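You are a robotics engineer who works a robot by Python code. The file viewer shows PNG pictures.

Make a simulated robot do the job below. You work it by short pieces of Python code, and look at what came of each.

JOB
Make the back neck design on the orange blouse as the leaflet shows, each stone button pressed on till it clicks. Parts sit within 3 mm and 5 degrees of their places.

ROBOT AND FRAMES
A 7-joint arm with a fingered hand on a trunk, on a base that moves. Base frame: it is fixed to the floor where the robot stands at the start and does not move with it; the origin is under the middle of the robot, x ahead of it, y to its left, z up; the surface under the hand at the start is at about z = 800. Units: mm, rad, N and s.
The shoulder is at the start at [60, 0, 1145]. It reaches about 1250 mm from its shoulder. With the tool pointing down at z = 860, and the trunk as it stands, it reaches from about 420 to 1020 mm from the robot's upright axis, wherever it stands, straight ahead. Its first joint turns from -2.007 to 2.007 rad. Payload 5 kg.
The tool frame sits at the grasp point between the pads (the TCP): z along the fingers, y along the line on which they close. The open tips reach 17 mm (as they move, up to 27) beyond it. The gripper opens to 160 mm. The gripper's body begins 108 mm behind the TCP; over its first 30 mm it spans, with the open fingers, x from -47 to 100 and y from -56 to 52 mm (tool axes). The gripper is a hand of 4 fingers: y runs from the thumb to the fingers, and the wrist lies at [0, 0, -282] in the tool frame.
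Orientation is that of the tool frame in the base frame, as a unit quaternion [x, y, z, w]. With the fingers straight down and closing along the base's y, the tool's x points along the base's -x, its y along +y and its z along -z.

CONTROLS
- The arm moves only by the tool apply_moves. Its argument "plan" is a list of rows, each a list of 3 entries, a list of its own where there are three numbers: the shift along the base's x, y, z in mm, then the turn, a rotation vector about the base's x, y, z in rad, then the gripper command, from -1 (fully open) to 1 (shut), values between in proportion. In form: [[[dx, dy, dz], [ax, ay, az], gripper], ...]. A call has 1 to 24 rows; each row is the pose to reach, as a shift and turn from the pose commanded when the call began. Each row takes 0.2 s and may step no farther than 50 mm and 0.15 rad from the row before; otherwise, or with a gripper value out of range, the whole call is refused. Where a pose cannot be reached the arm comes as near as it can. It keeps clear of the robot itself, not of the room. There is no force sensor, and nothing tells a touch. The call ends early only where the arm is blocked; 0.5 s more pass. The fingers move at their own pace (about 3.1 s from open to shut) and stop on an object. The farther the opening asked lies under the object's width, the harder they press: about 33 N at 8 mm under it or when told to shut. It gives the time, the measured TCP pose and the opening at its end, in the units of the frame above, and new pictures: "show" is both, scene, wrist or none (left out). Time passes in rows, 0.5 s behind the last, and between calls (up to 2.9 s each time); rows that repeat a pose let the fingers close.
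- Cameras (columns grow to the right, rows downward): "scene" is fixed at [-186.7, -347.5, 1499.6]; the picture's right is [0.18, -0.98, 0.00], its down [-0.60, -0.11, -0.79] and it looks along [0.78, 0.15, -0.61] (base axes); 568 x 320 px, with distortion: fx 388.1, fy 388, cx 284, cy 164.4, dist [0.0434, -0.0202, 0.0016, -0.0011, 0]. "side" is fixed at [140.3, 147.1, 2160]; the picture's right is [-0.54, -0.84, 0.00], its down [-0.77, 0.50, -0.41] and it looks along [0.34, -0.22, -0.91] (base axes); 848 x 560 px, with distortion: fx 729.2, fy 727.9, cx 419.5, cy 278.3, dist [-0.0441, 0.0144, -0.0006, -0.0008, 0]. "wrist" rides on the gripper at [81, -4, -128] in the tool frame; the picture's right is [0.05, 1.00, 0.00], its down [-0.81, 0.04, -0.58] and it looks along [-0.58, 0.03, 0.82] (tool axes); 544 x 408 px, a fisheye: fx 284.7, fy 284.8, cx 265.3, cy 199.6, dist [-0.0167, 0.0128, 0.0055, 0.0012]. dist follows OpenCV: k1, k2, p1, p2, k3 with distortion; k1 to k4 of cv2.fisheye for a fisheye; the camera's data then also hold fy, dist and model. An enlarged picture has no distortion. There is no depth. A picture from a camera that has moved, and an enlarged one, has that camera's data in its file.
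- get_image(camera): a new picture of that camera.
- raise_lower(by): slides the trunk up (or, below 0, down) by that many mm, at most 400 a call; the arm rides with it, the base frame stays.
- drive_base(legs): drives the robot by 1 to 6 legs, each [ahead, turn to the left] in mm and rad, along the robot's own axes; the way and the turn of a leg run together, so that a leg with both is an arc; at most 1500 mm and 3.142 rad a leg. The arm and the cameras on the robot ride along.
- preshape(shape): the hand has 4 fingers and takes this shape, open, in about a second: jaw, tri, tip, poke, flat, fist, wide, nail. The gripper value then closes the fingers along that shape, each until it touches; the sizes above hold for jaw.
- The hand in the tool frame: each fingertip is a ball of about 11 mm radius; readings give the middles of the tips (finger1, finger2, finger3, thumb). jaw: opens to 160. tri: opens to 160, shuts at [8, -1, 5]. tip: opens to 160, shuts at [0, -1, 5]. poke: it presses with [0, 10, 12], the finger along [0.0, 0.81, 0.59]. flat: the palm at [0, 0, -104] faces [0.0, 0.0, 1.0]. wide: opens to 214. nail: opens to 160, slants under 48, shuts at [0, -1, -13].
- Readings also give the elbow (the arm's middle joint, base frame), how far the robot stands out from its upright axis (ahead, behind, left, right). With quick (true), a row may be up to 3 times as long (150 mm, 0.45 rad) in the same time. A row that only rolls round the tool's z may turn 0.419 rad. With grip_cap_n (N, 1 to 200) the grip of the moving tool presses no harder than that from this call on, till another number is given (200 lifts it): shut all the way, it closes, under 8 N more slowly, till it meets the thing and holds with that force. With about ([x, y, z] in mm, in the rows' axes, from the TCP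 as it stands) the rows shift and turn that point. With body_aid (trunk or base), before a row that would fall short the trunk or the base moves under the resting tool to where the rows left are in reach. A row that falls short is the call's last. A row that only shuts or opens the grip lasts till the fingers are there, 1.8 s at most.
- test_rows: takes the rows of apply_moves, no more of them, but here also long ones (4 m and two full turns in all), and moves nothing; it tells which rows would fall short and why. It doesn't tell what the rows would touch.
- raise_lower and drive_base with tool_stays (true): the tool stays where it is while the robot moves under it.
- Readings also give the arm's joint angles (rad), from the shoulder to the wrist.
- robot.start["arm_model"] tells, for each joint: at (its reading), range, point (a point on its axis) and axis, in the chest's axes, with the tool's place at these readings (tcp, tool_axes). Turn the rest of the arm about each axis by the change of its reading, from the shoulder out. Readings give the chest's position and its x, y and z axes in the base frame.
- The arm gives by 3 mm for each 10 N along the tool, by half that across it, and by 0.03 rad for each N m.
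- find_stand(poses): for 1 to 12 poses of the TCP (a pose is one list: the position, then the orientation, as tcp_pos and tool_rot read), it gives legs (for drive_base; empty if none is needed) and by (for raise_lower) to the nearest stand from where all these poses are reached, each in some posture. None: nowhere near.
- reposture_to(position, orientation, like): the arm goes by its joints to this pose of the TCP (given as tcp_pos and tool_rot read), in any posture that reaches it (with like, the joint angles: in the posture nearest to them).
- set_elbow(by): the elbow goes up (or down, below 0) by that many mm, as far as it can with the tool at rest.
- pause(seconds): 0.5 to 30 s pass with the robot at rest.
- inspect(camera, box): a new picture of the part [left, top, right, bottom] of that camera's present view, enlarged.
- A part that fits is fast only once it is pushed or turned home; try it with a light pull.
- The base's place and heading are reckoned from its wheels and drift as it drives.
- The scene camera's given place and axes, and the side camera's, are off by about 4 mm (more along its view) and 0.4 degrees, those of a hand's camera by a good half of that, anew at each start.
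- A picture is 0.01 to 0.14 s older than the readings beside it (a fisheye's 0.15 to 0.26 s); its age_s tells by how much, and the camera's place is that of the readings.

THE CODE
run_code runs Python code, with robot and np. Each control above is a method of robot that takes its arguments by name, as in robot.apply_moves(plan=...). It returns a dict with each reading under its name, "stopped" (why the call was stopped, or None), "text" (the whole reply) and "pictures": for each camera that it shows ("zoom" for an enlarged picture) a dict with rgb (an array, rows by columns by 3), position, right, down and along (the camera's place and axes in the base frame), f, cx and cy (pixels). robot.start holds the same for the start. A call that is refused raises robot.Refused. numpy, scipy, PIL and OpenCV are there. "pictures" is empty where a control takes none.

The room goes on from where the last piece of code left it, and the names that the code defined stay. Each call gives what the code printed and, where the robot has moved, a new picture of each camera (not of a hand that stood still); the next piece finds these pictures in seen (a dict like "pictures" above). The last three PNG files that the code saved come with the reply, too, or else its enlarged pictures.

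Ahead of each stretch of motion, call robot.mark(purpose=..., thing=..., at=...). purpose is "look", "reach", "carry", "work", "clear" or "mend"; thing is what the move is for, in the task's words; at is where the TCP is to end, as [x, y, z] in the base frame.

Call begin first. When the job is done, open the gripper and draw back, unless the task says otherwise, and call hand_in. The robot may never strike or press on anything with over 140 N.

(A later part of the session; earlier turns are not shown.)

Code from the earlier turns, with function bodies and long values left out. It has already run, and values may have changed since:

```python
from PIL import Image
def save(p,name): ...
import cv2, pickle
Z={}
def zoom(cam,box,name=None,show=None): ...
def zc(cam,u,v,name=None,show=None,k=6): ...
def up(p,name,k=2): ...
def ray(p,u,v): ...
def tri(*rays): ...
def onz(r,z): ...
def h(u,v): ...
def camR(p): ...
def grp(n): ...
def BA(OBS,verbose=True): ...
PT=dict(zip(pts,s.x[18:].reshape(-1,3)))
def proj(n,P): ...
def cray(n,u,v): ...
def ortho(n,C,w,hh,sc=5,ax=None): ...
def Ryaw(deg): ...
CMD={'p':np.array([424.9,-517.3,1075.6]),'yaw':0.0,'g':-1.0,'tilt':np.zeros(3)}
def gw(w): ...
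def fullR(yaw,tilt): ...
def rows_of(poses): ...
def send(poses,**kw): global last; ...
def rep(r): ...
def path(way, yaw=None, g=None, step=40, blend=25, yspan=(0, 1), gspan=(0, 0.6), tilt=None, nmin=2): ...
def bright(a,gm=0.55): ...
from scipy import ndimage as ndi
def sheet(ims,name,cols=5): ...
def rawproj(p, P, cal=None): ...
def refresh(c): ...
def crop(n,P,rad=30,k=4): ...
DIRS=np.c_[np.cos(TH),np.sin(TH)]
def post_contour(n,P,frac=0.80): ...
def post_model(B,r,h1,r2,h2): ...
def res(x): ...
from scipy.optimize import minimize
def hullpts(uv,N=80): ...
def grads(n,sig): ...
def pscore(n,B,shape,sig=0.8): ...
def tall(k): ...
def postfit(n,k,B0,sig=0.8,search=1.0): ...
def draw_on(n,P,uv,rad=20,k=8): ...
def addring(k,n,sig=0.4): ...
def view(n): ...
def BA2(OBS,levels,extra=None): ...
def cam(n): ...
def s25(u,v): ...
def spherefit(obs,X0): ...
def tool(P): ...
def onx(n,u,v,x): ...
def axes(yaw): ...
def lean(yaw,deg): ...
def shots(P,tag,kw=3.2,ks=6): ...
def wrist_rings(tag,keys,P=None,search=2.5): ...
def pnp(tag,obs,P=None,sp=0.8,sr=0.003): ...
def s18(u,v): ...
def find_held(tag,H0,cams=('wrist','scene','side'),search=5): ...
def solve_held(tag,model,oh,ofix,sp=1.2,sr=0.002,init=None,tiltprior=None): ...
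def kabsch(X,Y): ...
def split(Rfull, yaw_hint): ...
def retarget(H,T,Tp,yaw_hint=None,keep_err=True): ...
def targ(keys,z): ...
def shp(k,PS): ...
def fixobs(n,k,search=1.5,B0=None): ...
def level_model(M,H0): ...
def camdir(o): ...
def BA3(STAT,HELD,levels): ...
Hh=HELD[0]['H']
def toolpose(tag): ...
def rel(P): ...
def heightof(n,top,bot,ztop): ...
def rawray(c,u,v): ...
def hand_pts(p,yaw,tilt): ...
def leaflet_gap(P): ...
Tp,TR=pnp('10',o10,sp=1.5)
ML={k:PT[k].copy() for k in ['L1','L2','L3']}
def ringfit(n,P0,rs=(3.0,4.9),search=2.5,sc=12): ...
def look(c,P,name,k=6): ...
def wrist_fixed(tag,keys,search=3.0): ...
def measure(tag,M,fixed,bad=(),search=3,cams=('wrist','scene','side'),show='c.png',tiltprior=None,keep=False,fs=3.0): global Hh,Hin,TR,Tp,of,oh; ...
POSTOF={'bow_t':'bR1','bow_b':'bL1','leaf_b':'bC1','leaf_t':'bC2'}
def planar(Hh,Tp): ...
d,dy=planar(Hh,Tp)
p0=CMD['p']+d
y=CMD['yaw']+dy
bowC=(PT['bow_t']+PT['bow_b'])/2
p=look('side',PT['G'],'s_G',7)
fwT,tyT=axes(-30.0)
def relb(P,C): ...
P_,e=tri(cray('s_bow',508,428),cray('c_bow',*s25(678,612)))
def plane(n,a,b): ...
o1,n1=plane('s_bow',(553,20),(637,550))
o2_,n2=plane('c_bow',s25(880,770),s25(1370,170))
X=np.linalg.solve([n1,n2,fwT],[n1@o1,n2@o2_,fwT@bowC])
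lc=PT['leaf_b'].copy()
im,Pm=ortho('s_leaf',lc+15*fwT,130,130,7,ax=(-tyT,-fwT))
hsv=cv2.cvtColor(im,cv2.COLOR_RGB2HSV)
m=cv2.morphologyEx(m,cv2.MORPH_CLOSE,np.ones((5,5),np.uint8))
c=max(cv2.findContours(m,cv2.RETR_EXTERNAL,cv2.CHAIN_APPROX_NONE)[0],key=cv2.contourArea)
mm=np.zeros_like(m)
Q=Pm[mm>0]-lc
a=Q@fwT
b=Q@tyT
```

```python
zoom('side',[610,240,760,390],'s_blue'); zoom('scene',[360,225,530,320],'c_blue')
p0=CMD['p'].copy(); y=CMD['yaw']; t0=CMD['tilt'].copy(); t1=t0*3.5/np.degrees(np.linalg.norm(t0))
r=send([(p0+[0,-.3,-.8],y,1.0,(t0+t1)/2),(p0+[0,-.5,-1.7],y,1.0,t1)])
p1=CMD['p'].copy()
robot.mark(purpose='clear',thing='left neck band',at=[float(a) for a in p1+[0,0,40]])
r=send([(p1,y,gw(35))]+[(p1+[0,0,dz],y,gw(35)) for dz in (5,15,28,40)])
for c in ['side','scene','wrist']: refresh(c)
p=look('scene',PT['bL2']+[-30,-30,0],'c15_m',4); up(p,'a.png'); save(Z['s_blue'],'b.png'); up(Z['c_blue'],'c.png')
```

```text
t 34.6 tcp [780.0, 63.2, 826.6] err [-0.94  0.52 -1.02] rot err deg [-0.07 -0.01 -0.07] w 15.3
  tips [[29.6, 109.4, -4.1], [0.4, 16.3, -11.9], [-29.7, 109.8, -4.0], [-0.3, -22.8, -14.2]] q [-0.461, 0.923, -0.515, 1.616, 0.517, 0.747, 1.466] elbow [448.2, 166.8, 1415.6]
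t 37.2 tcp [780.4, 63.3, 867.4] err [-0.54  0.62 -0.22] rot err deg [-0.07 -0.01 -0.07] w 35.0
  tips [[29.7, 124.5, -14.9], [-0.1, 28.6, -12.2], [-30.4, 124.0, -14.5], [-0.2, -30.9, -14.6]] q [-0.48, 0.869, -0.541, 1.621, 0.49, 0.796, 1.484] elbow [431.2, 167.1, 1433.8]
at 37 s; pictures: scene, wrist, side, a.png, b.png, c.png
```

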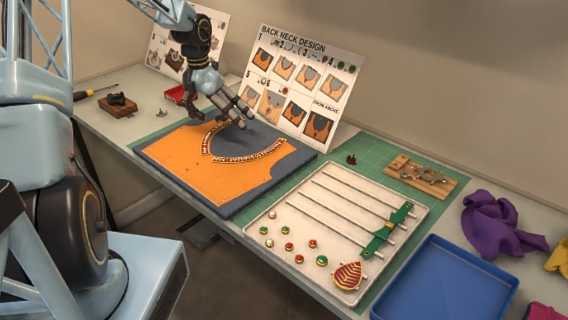

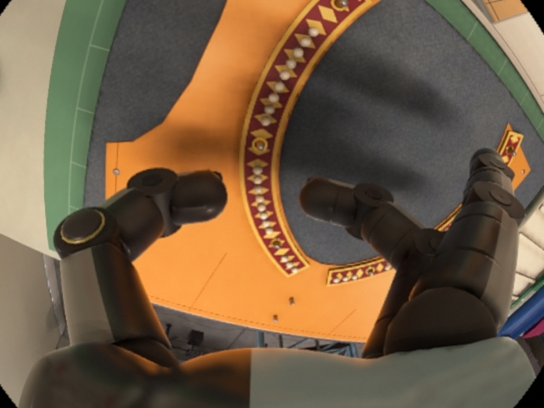

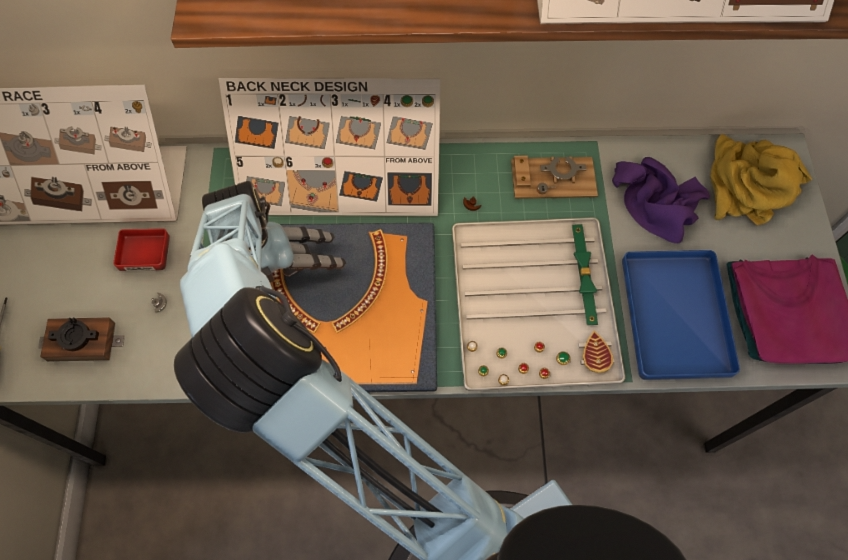

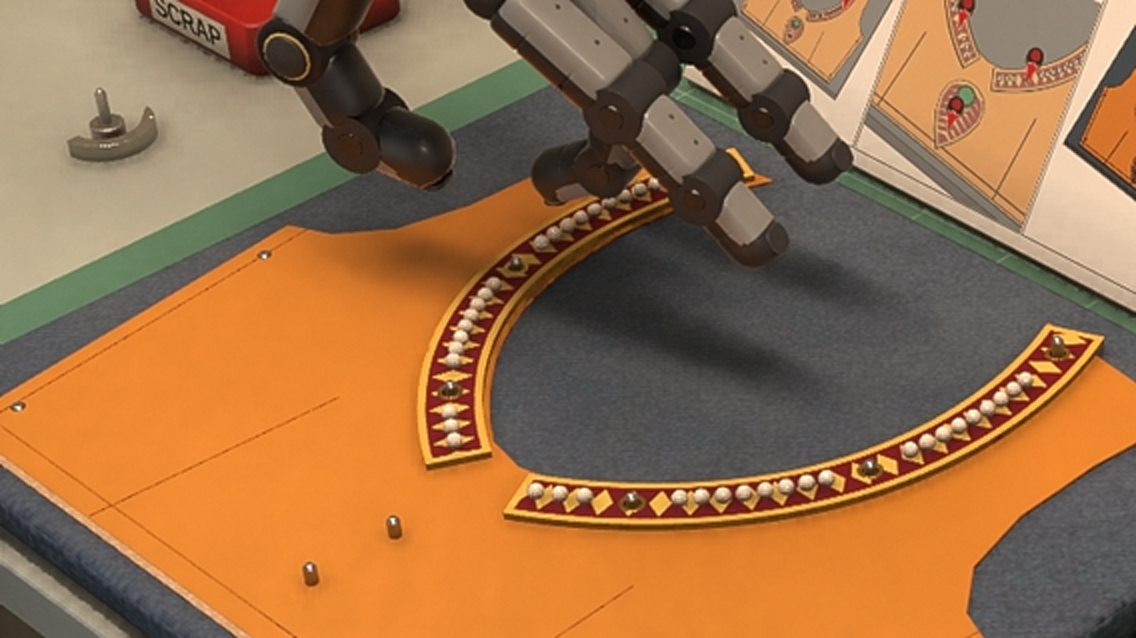

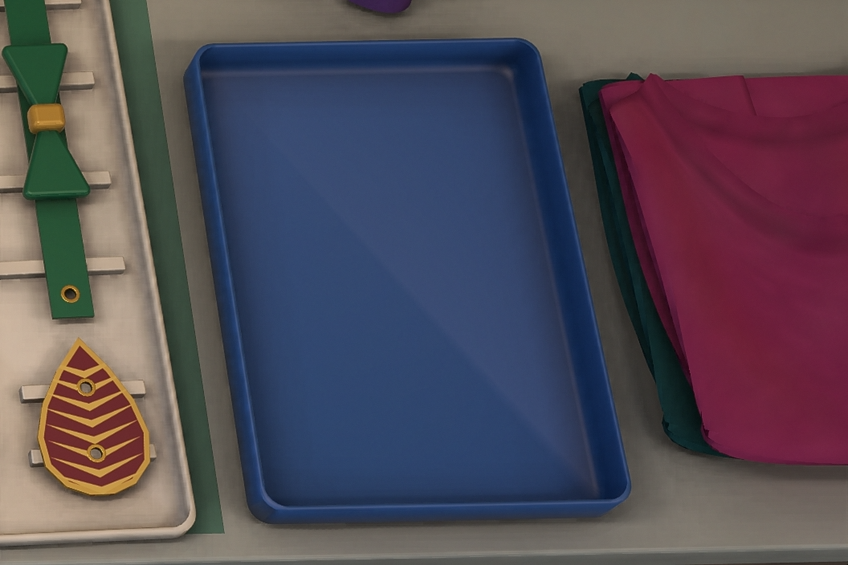

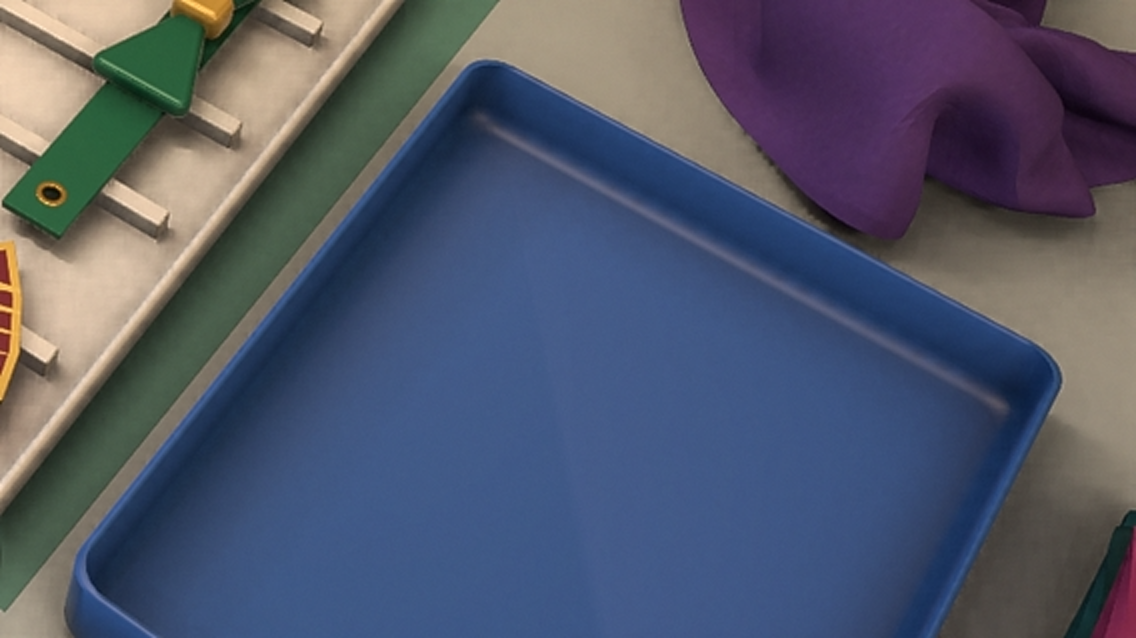

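```python
for a,b in [((203,46),h(475,63)),((535,42),h(1058,365)),((266,501),h(86,570))]:
    X,e=tri(cray('s_blue',*a),cray('c_blue',*b)); print(relb(X,lc),e)
for z in (822,826,830): print(z,[relb(onz(cray('s_blue',u,v),z),lc) for u,v in [(252,420),(258,480),(330,505)]])
```

```text
[219.76 -86.22 830.34] [3.27, 3.27]
[ 215.61 -269.62  830.38] [0.87, 0.87]
[-32.3  -79.97 826.52] [0.97, 0.97]
822 [array([ 11.48, -81.25, 822.  ]), array([-20.64, -78.74, 822.  ]), array([ -35.55, -113.14,  822.  ])]
826 [array([ 10.21, -79.9 , 826.  ]), array([-21.8, -77.4, 826. ]), array([ -36.68, -111.7 ,  826.  ])]
830 [array([  8.95, -78.56, 830.  ]), array([-22.97, -76.07, 830.  ]), array([ -37.8 , -110.26,  830.  ])]
at 37 s; pictures: none, as the robot has not moved
```

```python
yawF=-210.0; fw,ty=axes(yawF)
gF=np.r_[(lc+21*fwT)[:2],812.0]+2.0*ty
robot.mark(purpose='reach',thing='leaf',at=[float(a) for a in gF])
P=path([np.r_[(CMD['p'][:2]+gF[:2])/2+[20,-15],895],gF+[0,0,70],gF+[0,0,38]],yaw=yawF,tilt=lean(yawF,2),g=gw(53),step=46,yspan=(0,.8),blend=45)
print(robot.test_rows(plan=rows_of(P+[(gF,yawF,gw(50),lean(yawF,2))]))['text'])
r=send(P+[P[-1]]*2)
shots(gF+[0,0,15],'16',kw=2,ks=4)
measure('16',None,['leaf_t','leaf_b'])
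```

```text
every row is in reach
fingertips at the last pose, as now bent (base frame): [[293.0, -514.0, 830.0], [315.0, -416.0, 824.0], [241.0, -484.0, 830.0], [344.0, -365.0, 824.0]]
t 41.0 tcp [330.0, -393.0, 847.9] err [ 1.38 -1.08 -2.1 ] rot err deg [0.11 0.03 0.09] w 51.2
  tips [[29.7, 124.5, -14.9], [0.6, 36.8, -7.3], [-30.4, 124.0, -14.5], [-0.1, -38.6, -9.9]] q [0.541, 0.578, -0.468, 2.299, 0.637, 0.368, 0.552] elbow [307.7, -173.4, 1539.6]
leaf_t [-1.65  0.01] 9.0; leaf_b [-1.73  0.08] 9.0; 
pnp 16 TCP true-read [ 1.46  0.06 -0.44] rot [ 0.   -0.02  0.01] res px [-0.08 -0.04  0.08  0.02]
leaf_t [0. 0.] 9.0; leaf_b [0. 0.] 9.0; 
pnp 16 TCP true-read [ 1.45  0.06 -0.46] rot [ 0.   -0.02  0.  ] res px [-0.03 -0.03  0.02  0.01]
TCP [ 331.45 -392.94  847.44] minus cmd [ 2.83 -1.01 -2.56]
at 41 s; pictures: scene, wrist, side, a.png, b.png, c.png
```

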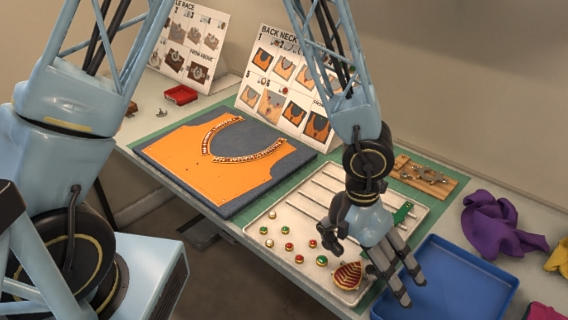

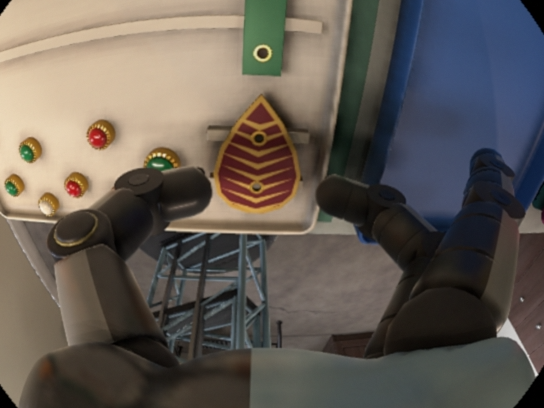

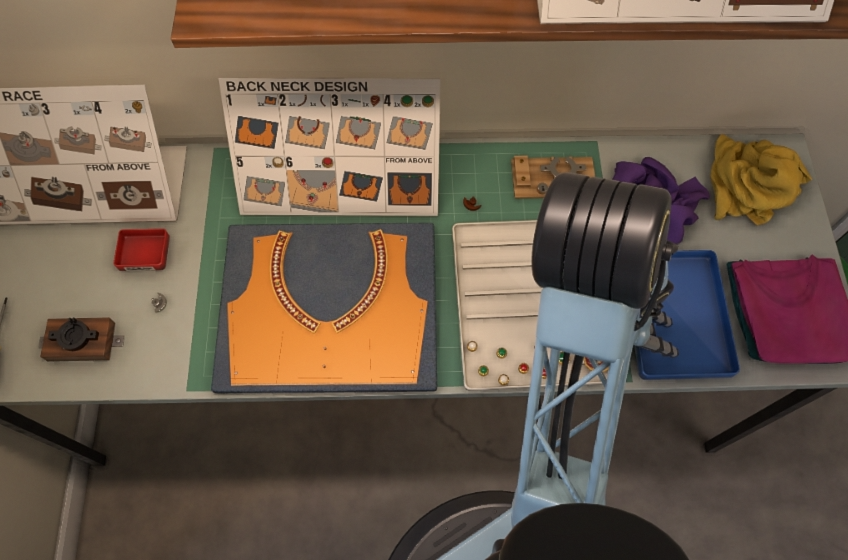

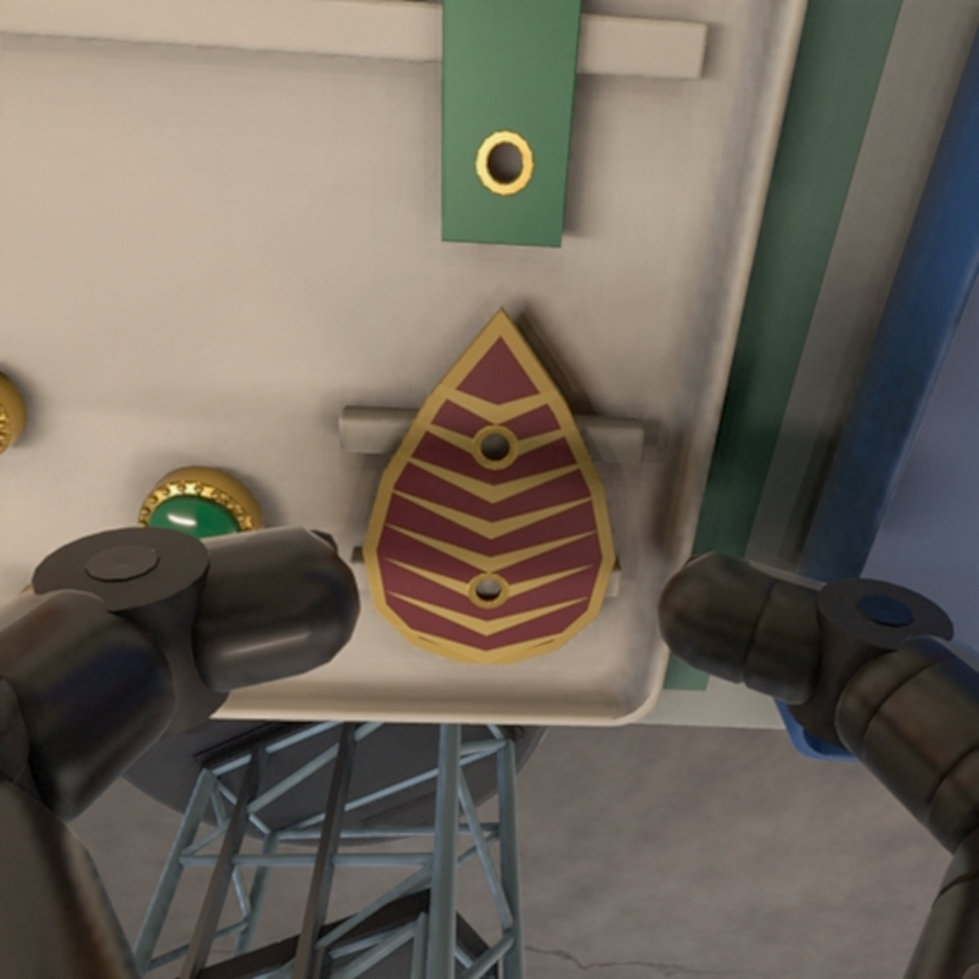

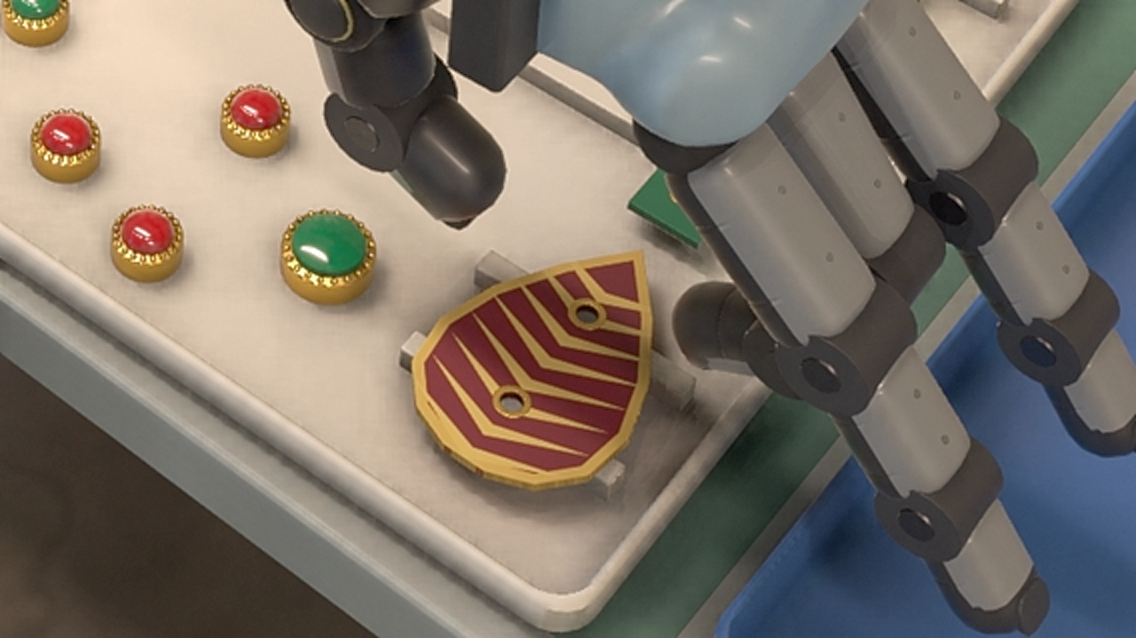

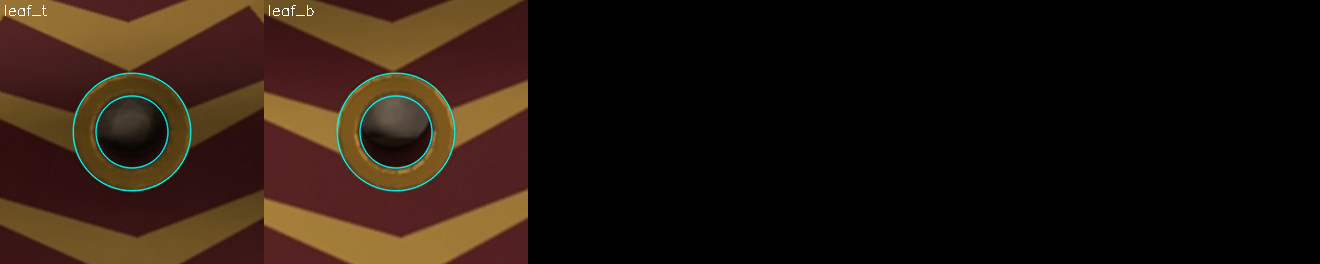

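```python
err=Tp-CMD['p']
gT=np.r_[(lc+22.5*fwT)[:2],811.8]+1.3*ty
g1=gT-err
r=send(path([g1],tilt=lean(yawF,1.0),g=gw(49.5),gspan=(0,.01),yspan=(0,.6),step=10)+[(g1,yawF,gw(49.5),lean(yawF,1.0))]*2)
shots(gT,'17',kw=2.2,ks=5)
measure('17',None,['leaf_t','leaf_b','bow_b']); print('leaf holes in tool',tool(PT['leaf_t']),tool(PT['leaf_b']))
```

```text
t 42.9 tcp [327.7, -391.6, 814.2] err [ 0.27 -0.55 -0.16] rot err deg [ 0.15 -0.07 -0.02] w 49.7
  tips [[29.7, 124.5, -14.9], [0.0, 35.2, -9.7], [-30.4, 124.0, -14.5], [-0.4, -36.9, -12.6]] q [0.644, 0.634, -0.365, 2.293, 0.702, 0.311, 0.476] elbow [312.3, -207.6, 1522.9]
leaf_t [-1.48  0.25] 9.0; leaf_b [-1.61  0.41] 9.0; bow_b [-1.2   0.12] 9.0; 
pnp 17 TCP true-read [ 1.13 -0.11 -0.72] rot [-0.   -0.01  0.02] res px [-0.35 -0.07  0.26  0.04  0.1   0.02]
leaf_t [-0.02 -0.03] 9.0; leaf_b [0.02 0.03] 9.0; bow_b [0. 0.] 9.0; 
pnp 17 TCP true-read [ 1.13 -0.11 -0.72] rot [-0.   -0.02  0.03] res px [-0.45 -0.04  0.35  0.02  0.12  0.01]
TCP [ 328.83 -391.71  813.48] minus cmd [ 1.4  -0.66 -0.88]
leaf holes in tool [14.83 -1.65 -1.18] [-21.08  -1.7   -1.22]
at 43 s; pictures: scene, wrist, side, a.png, b.png, c.png
```

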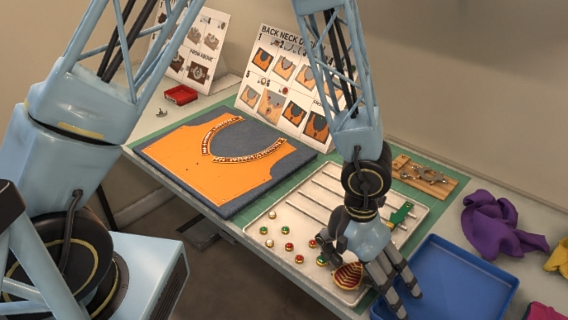

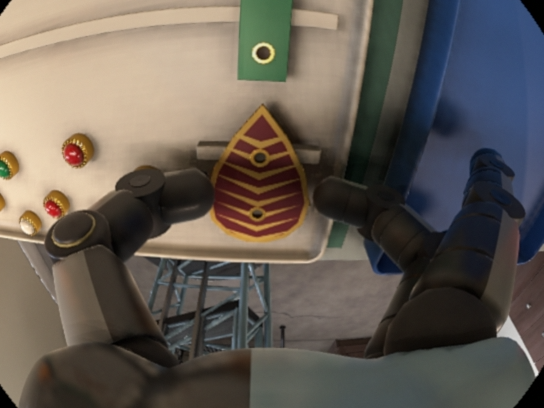

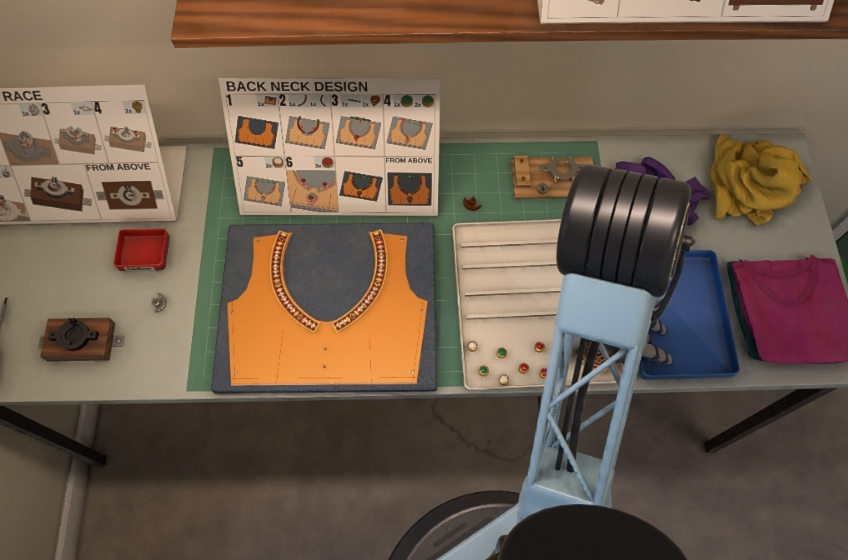

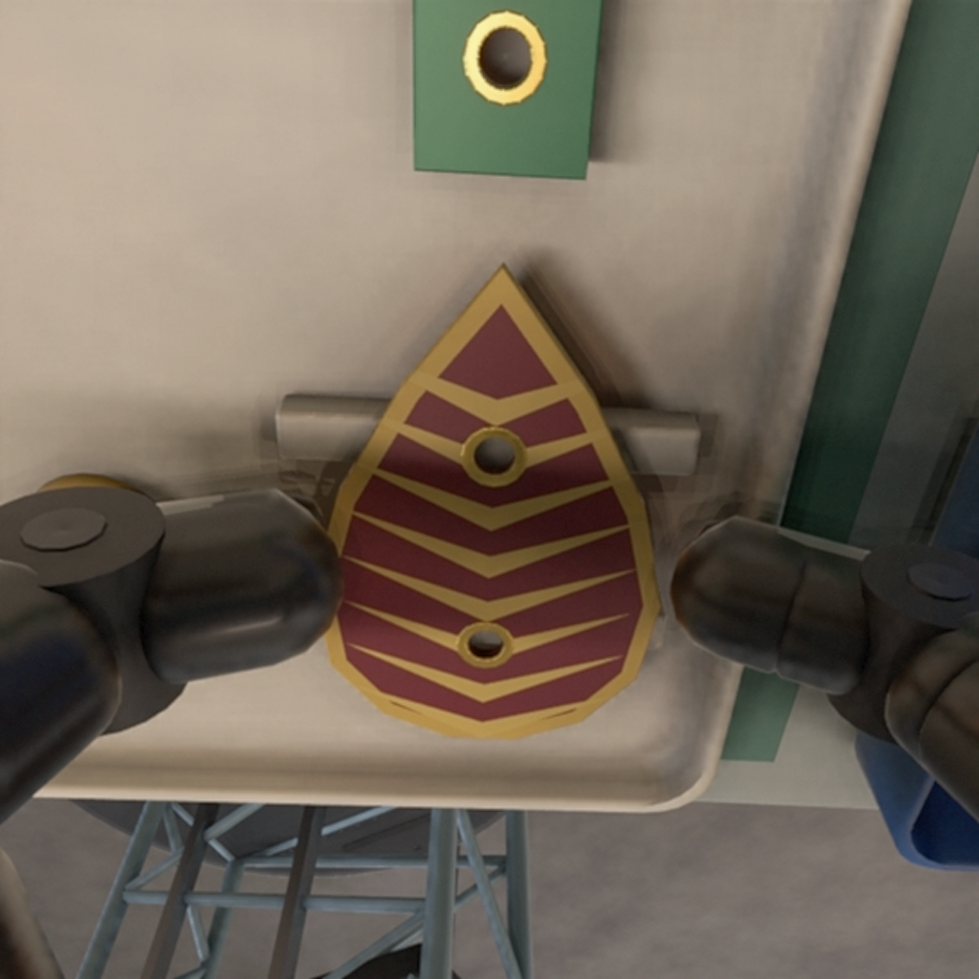

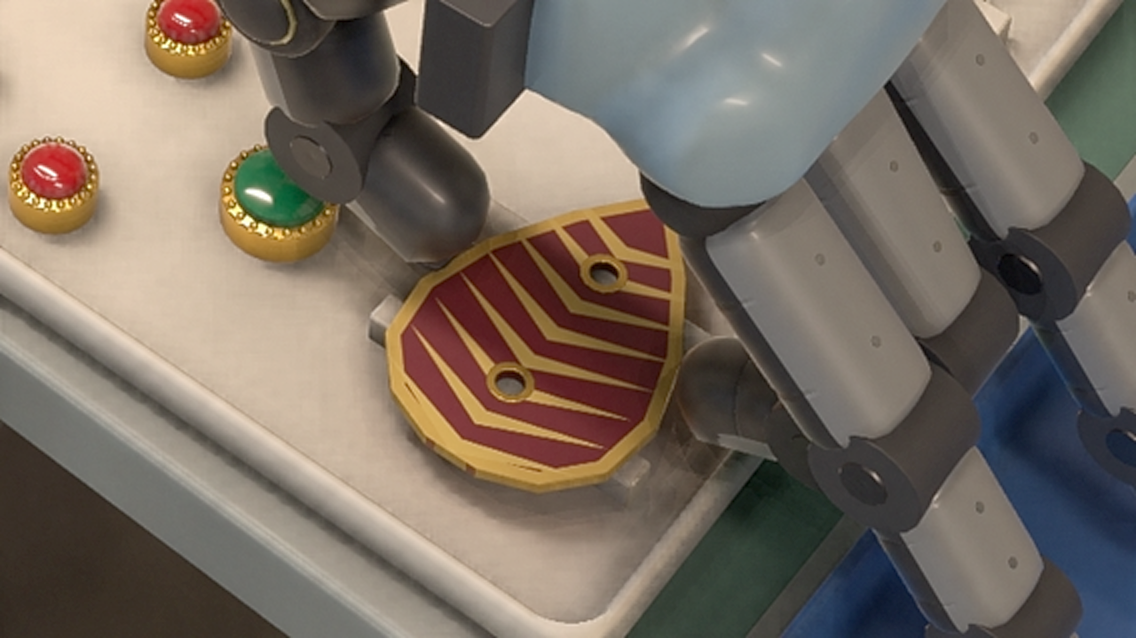

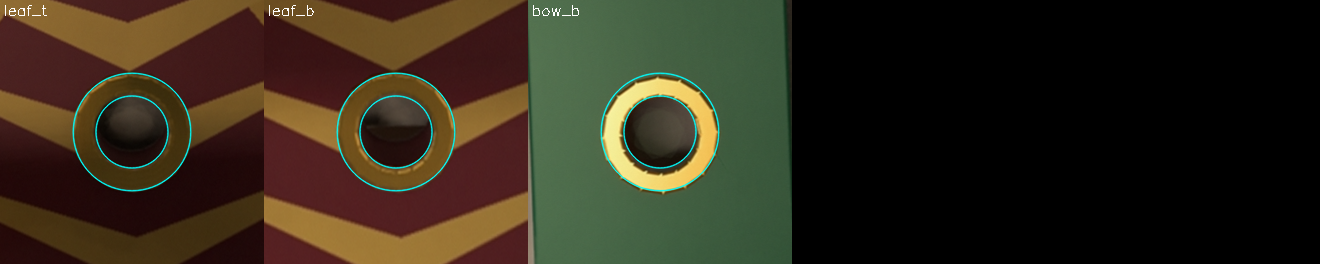

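```python
g2=CMD['p']+[0,0,-2.0]
r=send([(g2,yawF,gw(49.5)),(g2,yawF,1.0),(g2,yawF,1.0)],grip_cap_n=3)
assert 36<r['grip_width']<49, r['grip_width']
robot.mark(purpose='carry',thing='leaf',at=[598.,63.,826.])
r=send([(g2+[0,0,dz],yawF,1.0) for dz in (4,11,19,28,38,46,50,50,50)])
MF={k:PT[k].copy() for k in ['leaf_t','leaf_b']}
Hin={'leaf_t':np.array([14.8,-2,-3.3]),'leaf_b':np.array([-21.1,-2,-3.3])}
shots(CMD['p'],'18',kw=2.2,ks=5)
```

```text
t 44.0 tcp [328.6, -391.7, 813.4] err [ 1.17 -0.65  1.04] rot err deg [ 0.15 -0.07 -0.02] w 41.2
  tips [[29.7, 124.5, -14.9], [0.7, 33.3, -11.7], [-30.4, 124.0, -14.5], [0.0, -28.2, -15.7]] q [0.648, 0.635, -0.358, 2.293, 0.705, 0.307, 0.473] elbow [313.8, -211.0, 1522.9]
t 46.3 tcp [326.7, -391.9, 862.3] err [-0.73 -0.85 -0.06] rot err deg [-0.04  0.1  -0.02] w 35.3
  tips [[29.7, 124.5, -14.9], [0.7, 33.3, -11.7], [-30.4, 124.0, -14.5], [-0.2, -21.8, -14.2]] q [0.541, 0.55, -0.483, 2.3, 0.616, 0.405, 0.557] elbow [302.2, -167.3, 1550.6]
at 46 s; pictures: scene, wrist, side, a.png, b.png
```

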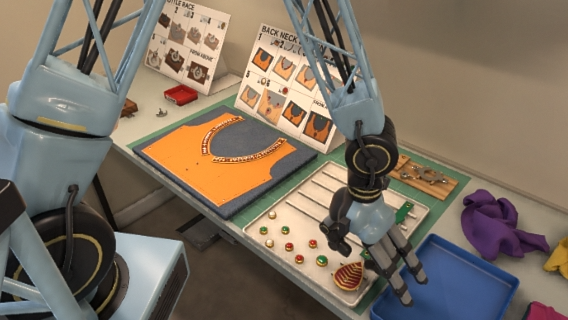

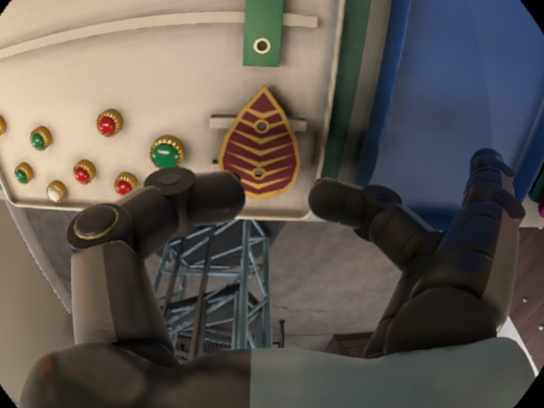

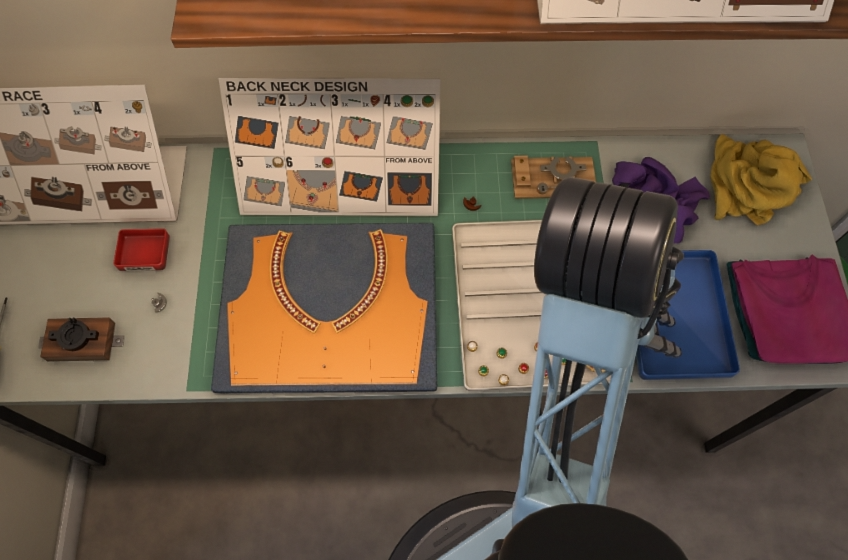

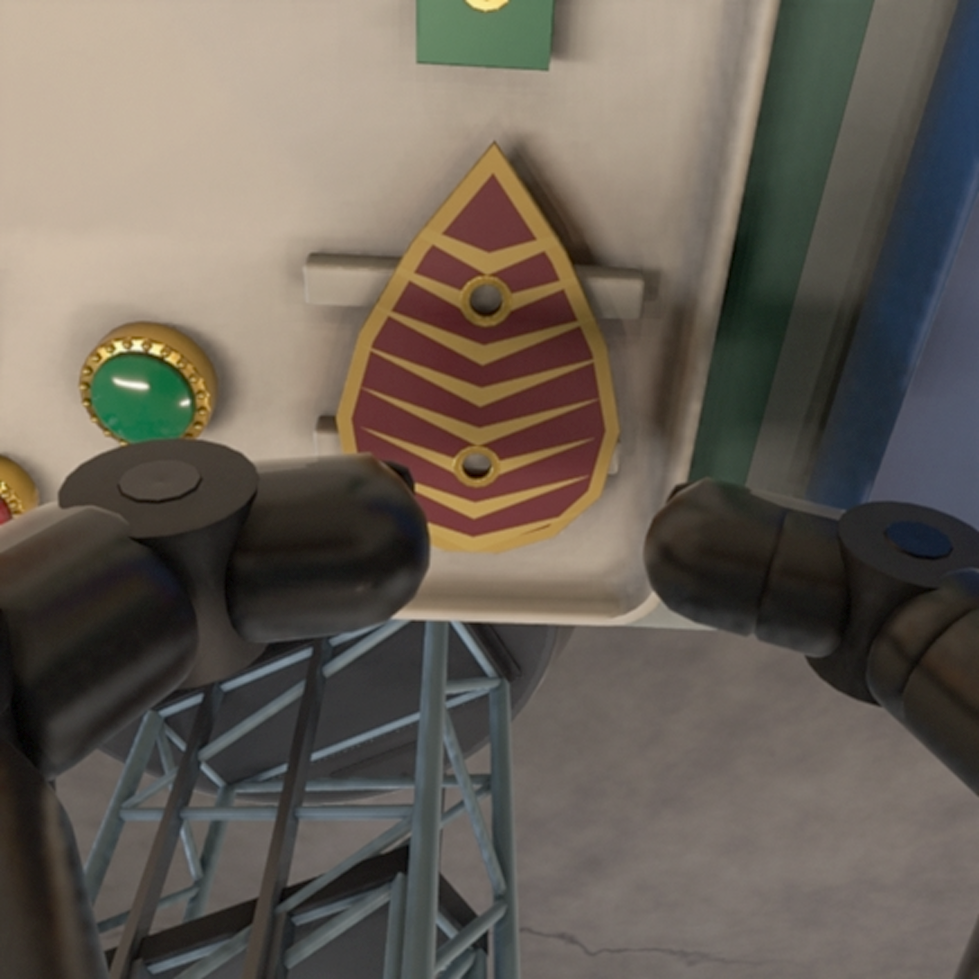

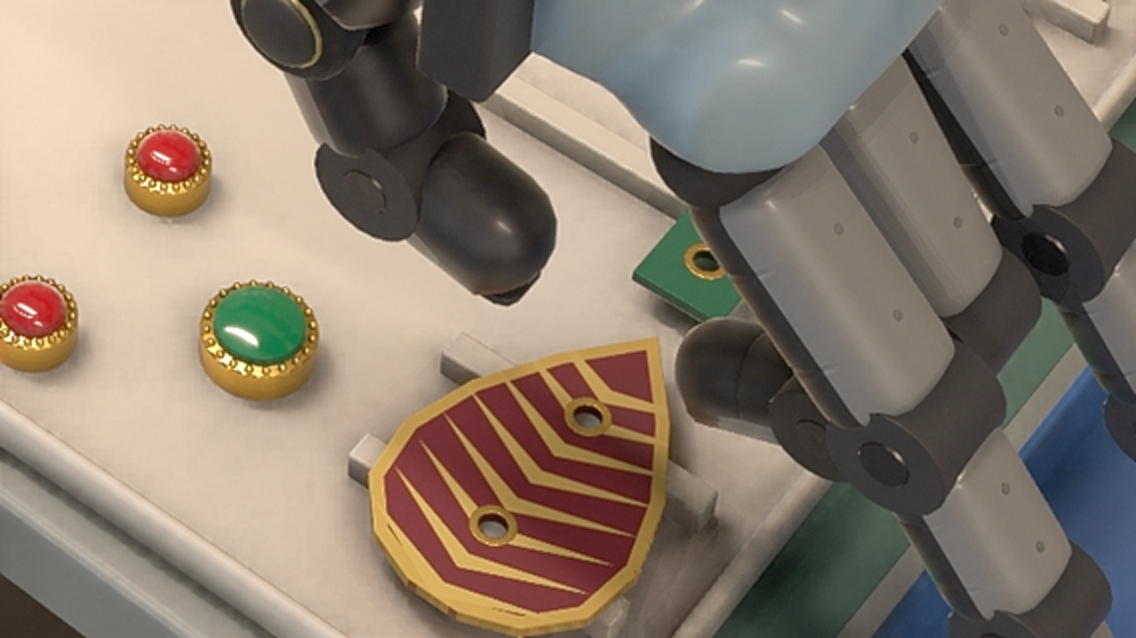

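```python
old={k:PT[k].copy() for k in ['leaf_t','leaf_b']}
for c in ['side','scene','wrist']: refresh(c)
ims=[]
for k in old:
    look('scene',PT[k],'c18_'+k); Q,uv,vis=ringfit('c18_'+k,PT[k],search=5); PT[k]=Q; print(k,relb(Q,old[k])); ims.append(vis)
measure('18',None,['leaf_t','leaf_b','bow_b'])
# rim top from silhouettes: wrist (nearly overhead) and scene
p=look('wrist',lc+[0,0,0]-40*tyT+20*fwT,'w18_rim',4); up(p,'a.png',1.8)
p=look('scene',lc-45*tyT-10*fwT,'c18_rim',8); up(p,'b.png',2.5)
```

```text
leaf_t [ -0.35  -2.07 814.64]
leaf_b [ -0.34  -1.79 814.68]
leaf_t [0.21 1.6 ] 9.0; leaf_b [0.28 1.6 ] 9.0; bow_b [0.15 1.23] 9.0; 
pnp 18 TCP true-read [-0.27 -1.52 -0.15] rot [-0.01  0.02  0.19] res px [ 0.72 -0.39 -0.04  0.26 -0.71  0.14]
leaf_t [-0.01  0.1 ] 9.0; leaf_b [ 0.02 -0.04] 9.0; bow_b [-0.04 -0.1 ] 9.0; 
pnp 18 TCP true-read [-0.26 -1.51 -0.14] rot [-0.01  0.02  0.19] res px [ 0.83 -0.42 -0.08  0.27 -0.74  0.14]
TCP [ 326.44 -393.41  862.16] minus cmd [-0.99 -2.36 -0.2 ]
at 48 s; pictures: c.png, a.png, b.png
```

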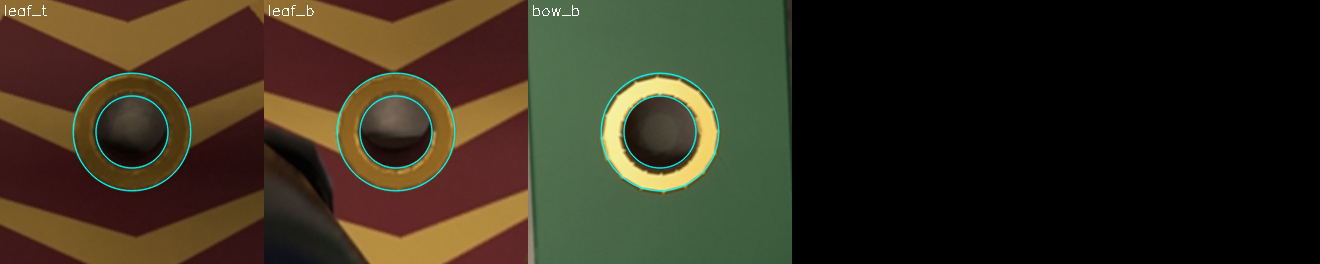

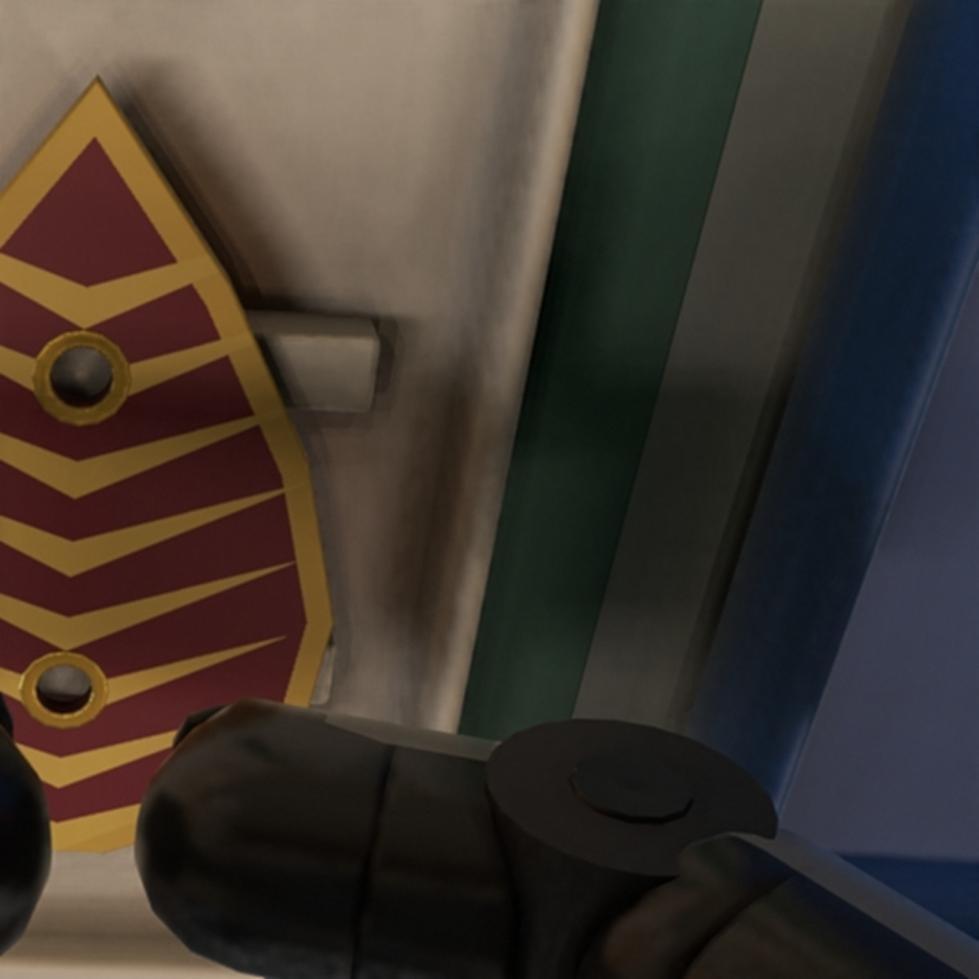

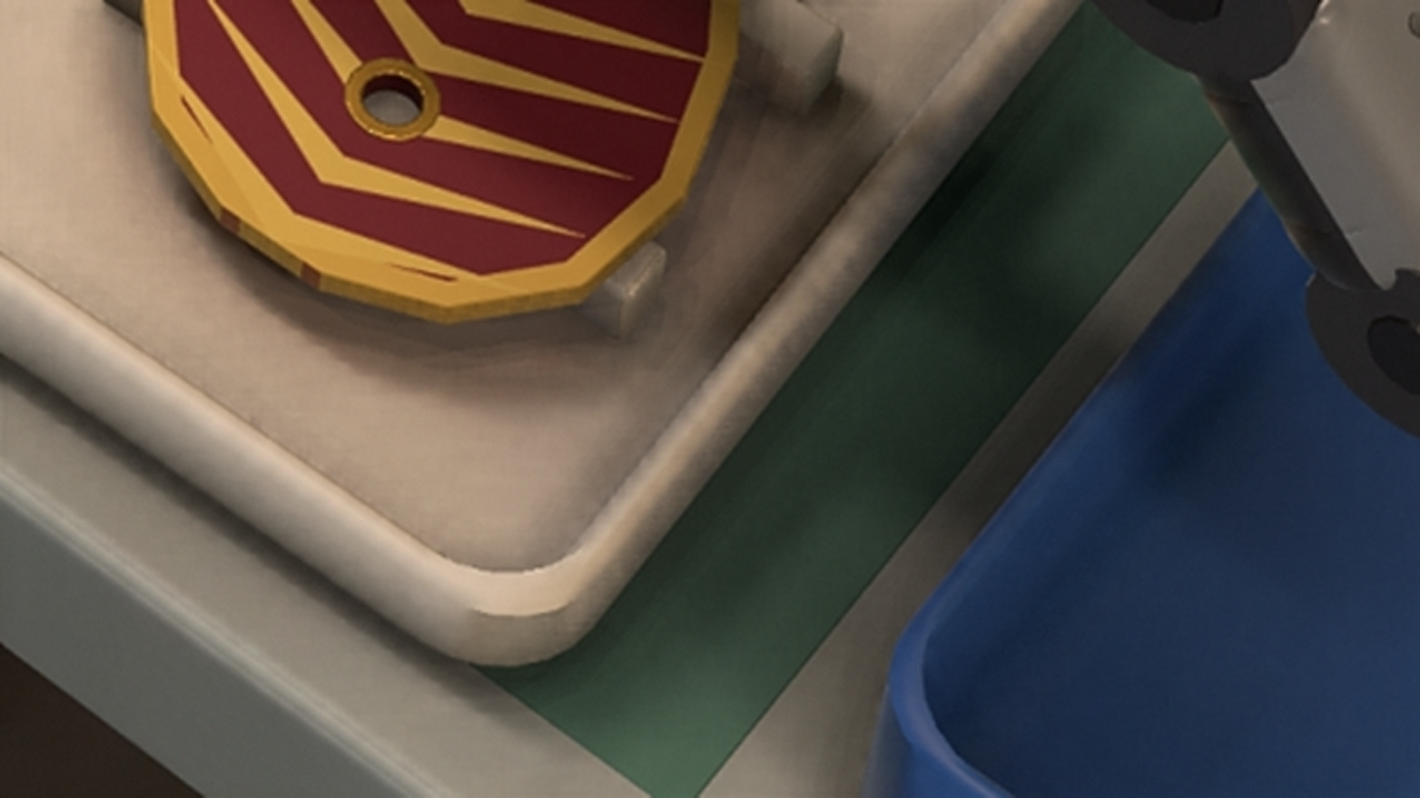

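```python
lc=PT['leaf_b'].copy(); lc[2]=814.3
for z in (808,810,812,814):
    print(z,'wrist outer',relb(onz(cray('w18_rim',*s18(513,450)),z),lc)[:2],'scene inner silhouette',relb(onz(cray('c18_rim',*s25(722,362)),z),lc)[:2])
print('outer foot',[relb(onz(cray('c18_rim',*s25(740,430)),z),lc)[:2] for z in (801.5,803)])
print('blue wall top',[relb(onz(cray('w18_rim',*s18(873,560)),z),lc)[:2] for z in (824,828,832)], 'foot',relb(onz(cray('w18_rim',*s18(745,560)),800),lc))
# buttons: fit a cylinder outline in the side and scene pictures
def cyl_model(B,r,hh): c=np.c_[DIRS,np.zeros(48)]; return np.r_[B+c*r,B+c*r+[0,0,hh]]
GC2={}
def cgrads(n,sig):
    key=(n,id(Z[n]),sig)
    if key not in GC2:
        a=np.sqrt(Z[n]['rgb'].astype(float)); GC2[key]=[(ndi.gaussian_filter(a[...,i],sig,order=(0,1)),ndi.gaussian_filter(a[...,i],sig,order=(1,0))) for i in (2,)]
    return GC2[key]
def bscore(n,B,r,hh,sig=1.0):
    P,Nn=hullpts(proj(n,cyl_model(B,r,hh)),120); gx,gy=cgrads(n,sig)[0]
    g=ndi.map_coordinates(gx,P[:,::-1].T,order=1)*Nn[:,0]+ndi.map_coordinates(gy,P[:,::-1].T,order=1)*Nn[:,1]
    return np.mean(np.sign(g)*np.sqrt(np.abs(g)))
BTN={'G':(579,292),'r1':(447,231),'r2':(361,348),'r3':(475,376),'g1':(240,264),'g2':(140,362),'w1':(79,226),'w2':(250,410)}
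BP={};ims=[]
for k,(u,v) in BTN.items():
    B=onz(cray('s_btn',u,v),814.5); B[2]=804.6; r0=13 if k=='G' else 10
    look('scene',B,'c_b'+k,7); cs='c_b'+k if k not in('G','r1','r3') else 'c_G'
    for sig in (2.5,1.0):
        m=minimize(lambda x:-bscore('s_btn',x[:3],x[3],x[4],sig)-bscore(cs,x[:3],x[3],x[4],sig),np.r_[B,r0,9] if sig>2 else m.x,method='Powell',options=dict(xtol=.01,ftol=1e-4,direc=np.eye(5)*.3))
    BP[k]=m.x; print(k,m.x,relb(m.x[:3],lc))
    for n in ['s_btn',cs]: ims.append(cv2.resize(draw_on(n,m.x[:3]+[0,0,5],hullpts(proj(n,cyl_model(m.x[:3],m.x[3],m.x[4])))[0],50,3),(300,300)))
sheet(ims,'a.png',4)
```

```text
808 wrist outer [ 27.88 -46.61] scene inner silhouette [ -0.47 -40.56]
810 wrist outer [ 28.69 -46.05] scene inner silhouette [ -1.79 -41.09]
812 wrist outer [ 29.5  -45.49] scene inner silhouette [ -3.1  -41.61]
814 wrist outer [ 30.3  -44.93] scene inner silhouette [ -4.42 -42.13]
outer foot [array([ -1.81, -44.39]), array([ -2.78, -44.77])]
blue wall top [array([ 24.49, -80.85]), array([ 26.34, -78.79]), array([ 28.19, -76.74])] foot [ 12.66 -78.26 800.  ]
G [ 354.22 -328.    803.77   12.95    7.71] [ 11.55  67.95 803.77]
r1 [ 398.19 -302.65  803.38    9.86    8.31] [ 36.95 111.88 803.38]
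r2 [ 379.66 -251.16  803.19    9.88    8.21] [ -4.84 147.21 803.19]
r3 [ 349.9  -278.82  803.58    9.92    7.95] [-16.78 108.37 803.58]
g1 [ 428.02 -233.75  802.87    9.83    8.6 ] [ 28.33 186.47 802.87]
g2 [ 417.83 -183.22  802.99    9.86    8.49] [ -5.75 225.13 802.99]
w1 [ 470.63 -193.28  803.08    9.88    8.63] [ 45.   242.82 803.08]
w2 [ 382.25 -205.65  803.22    9.81    8.24] [-25.35 187.92 803.22]
at 48 s; pictures: a.png
```

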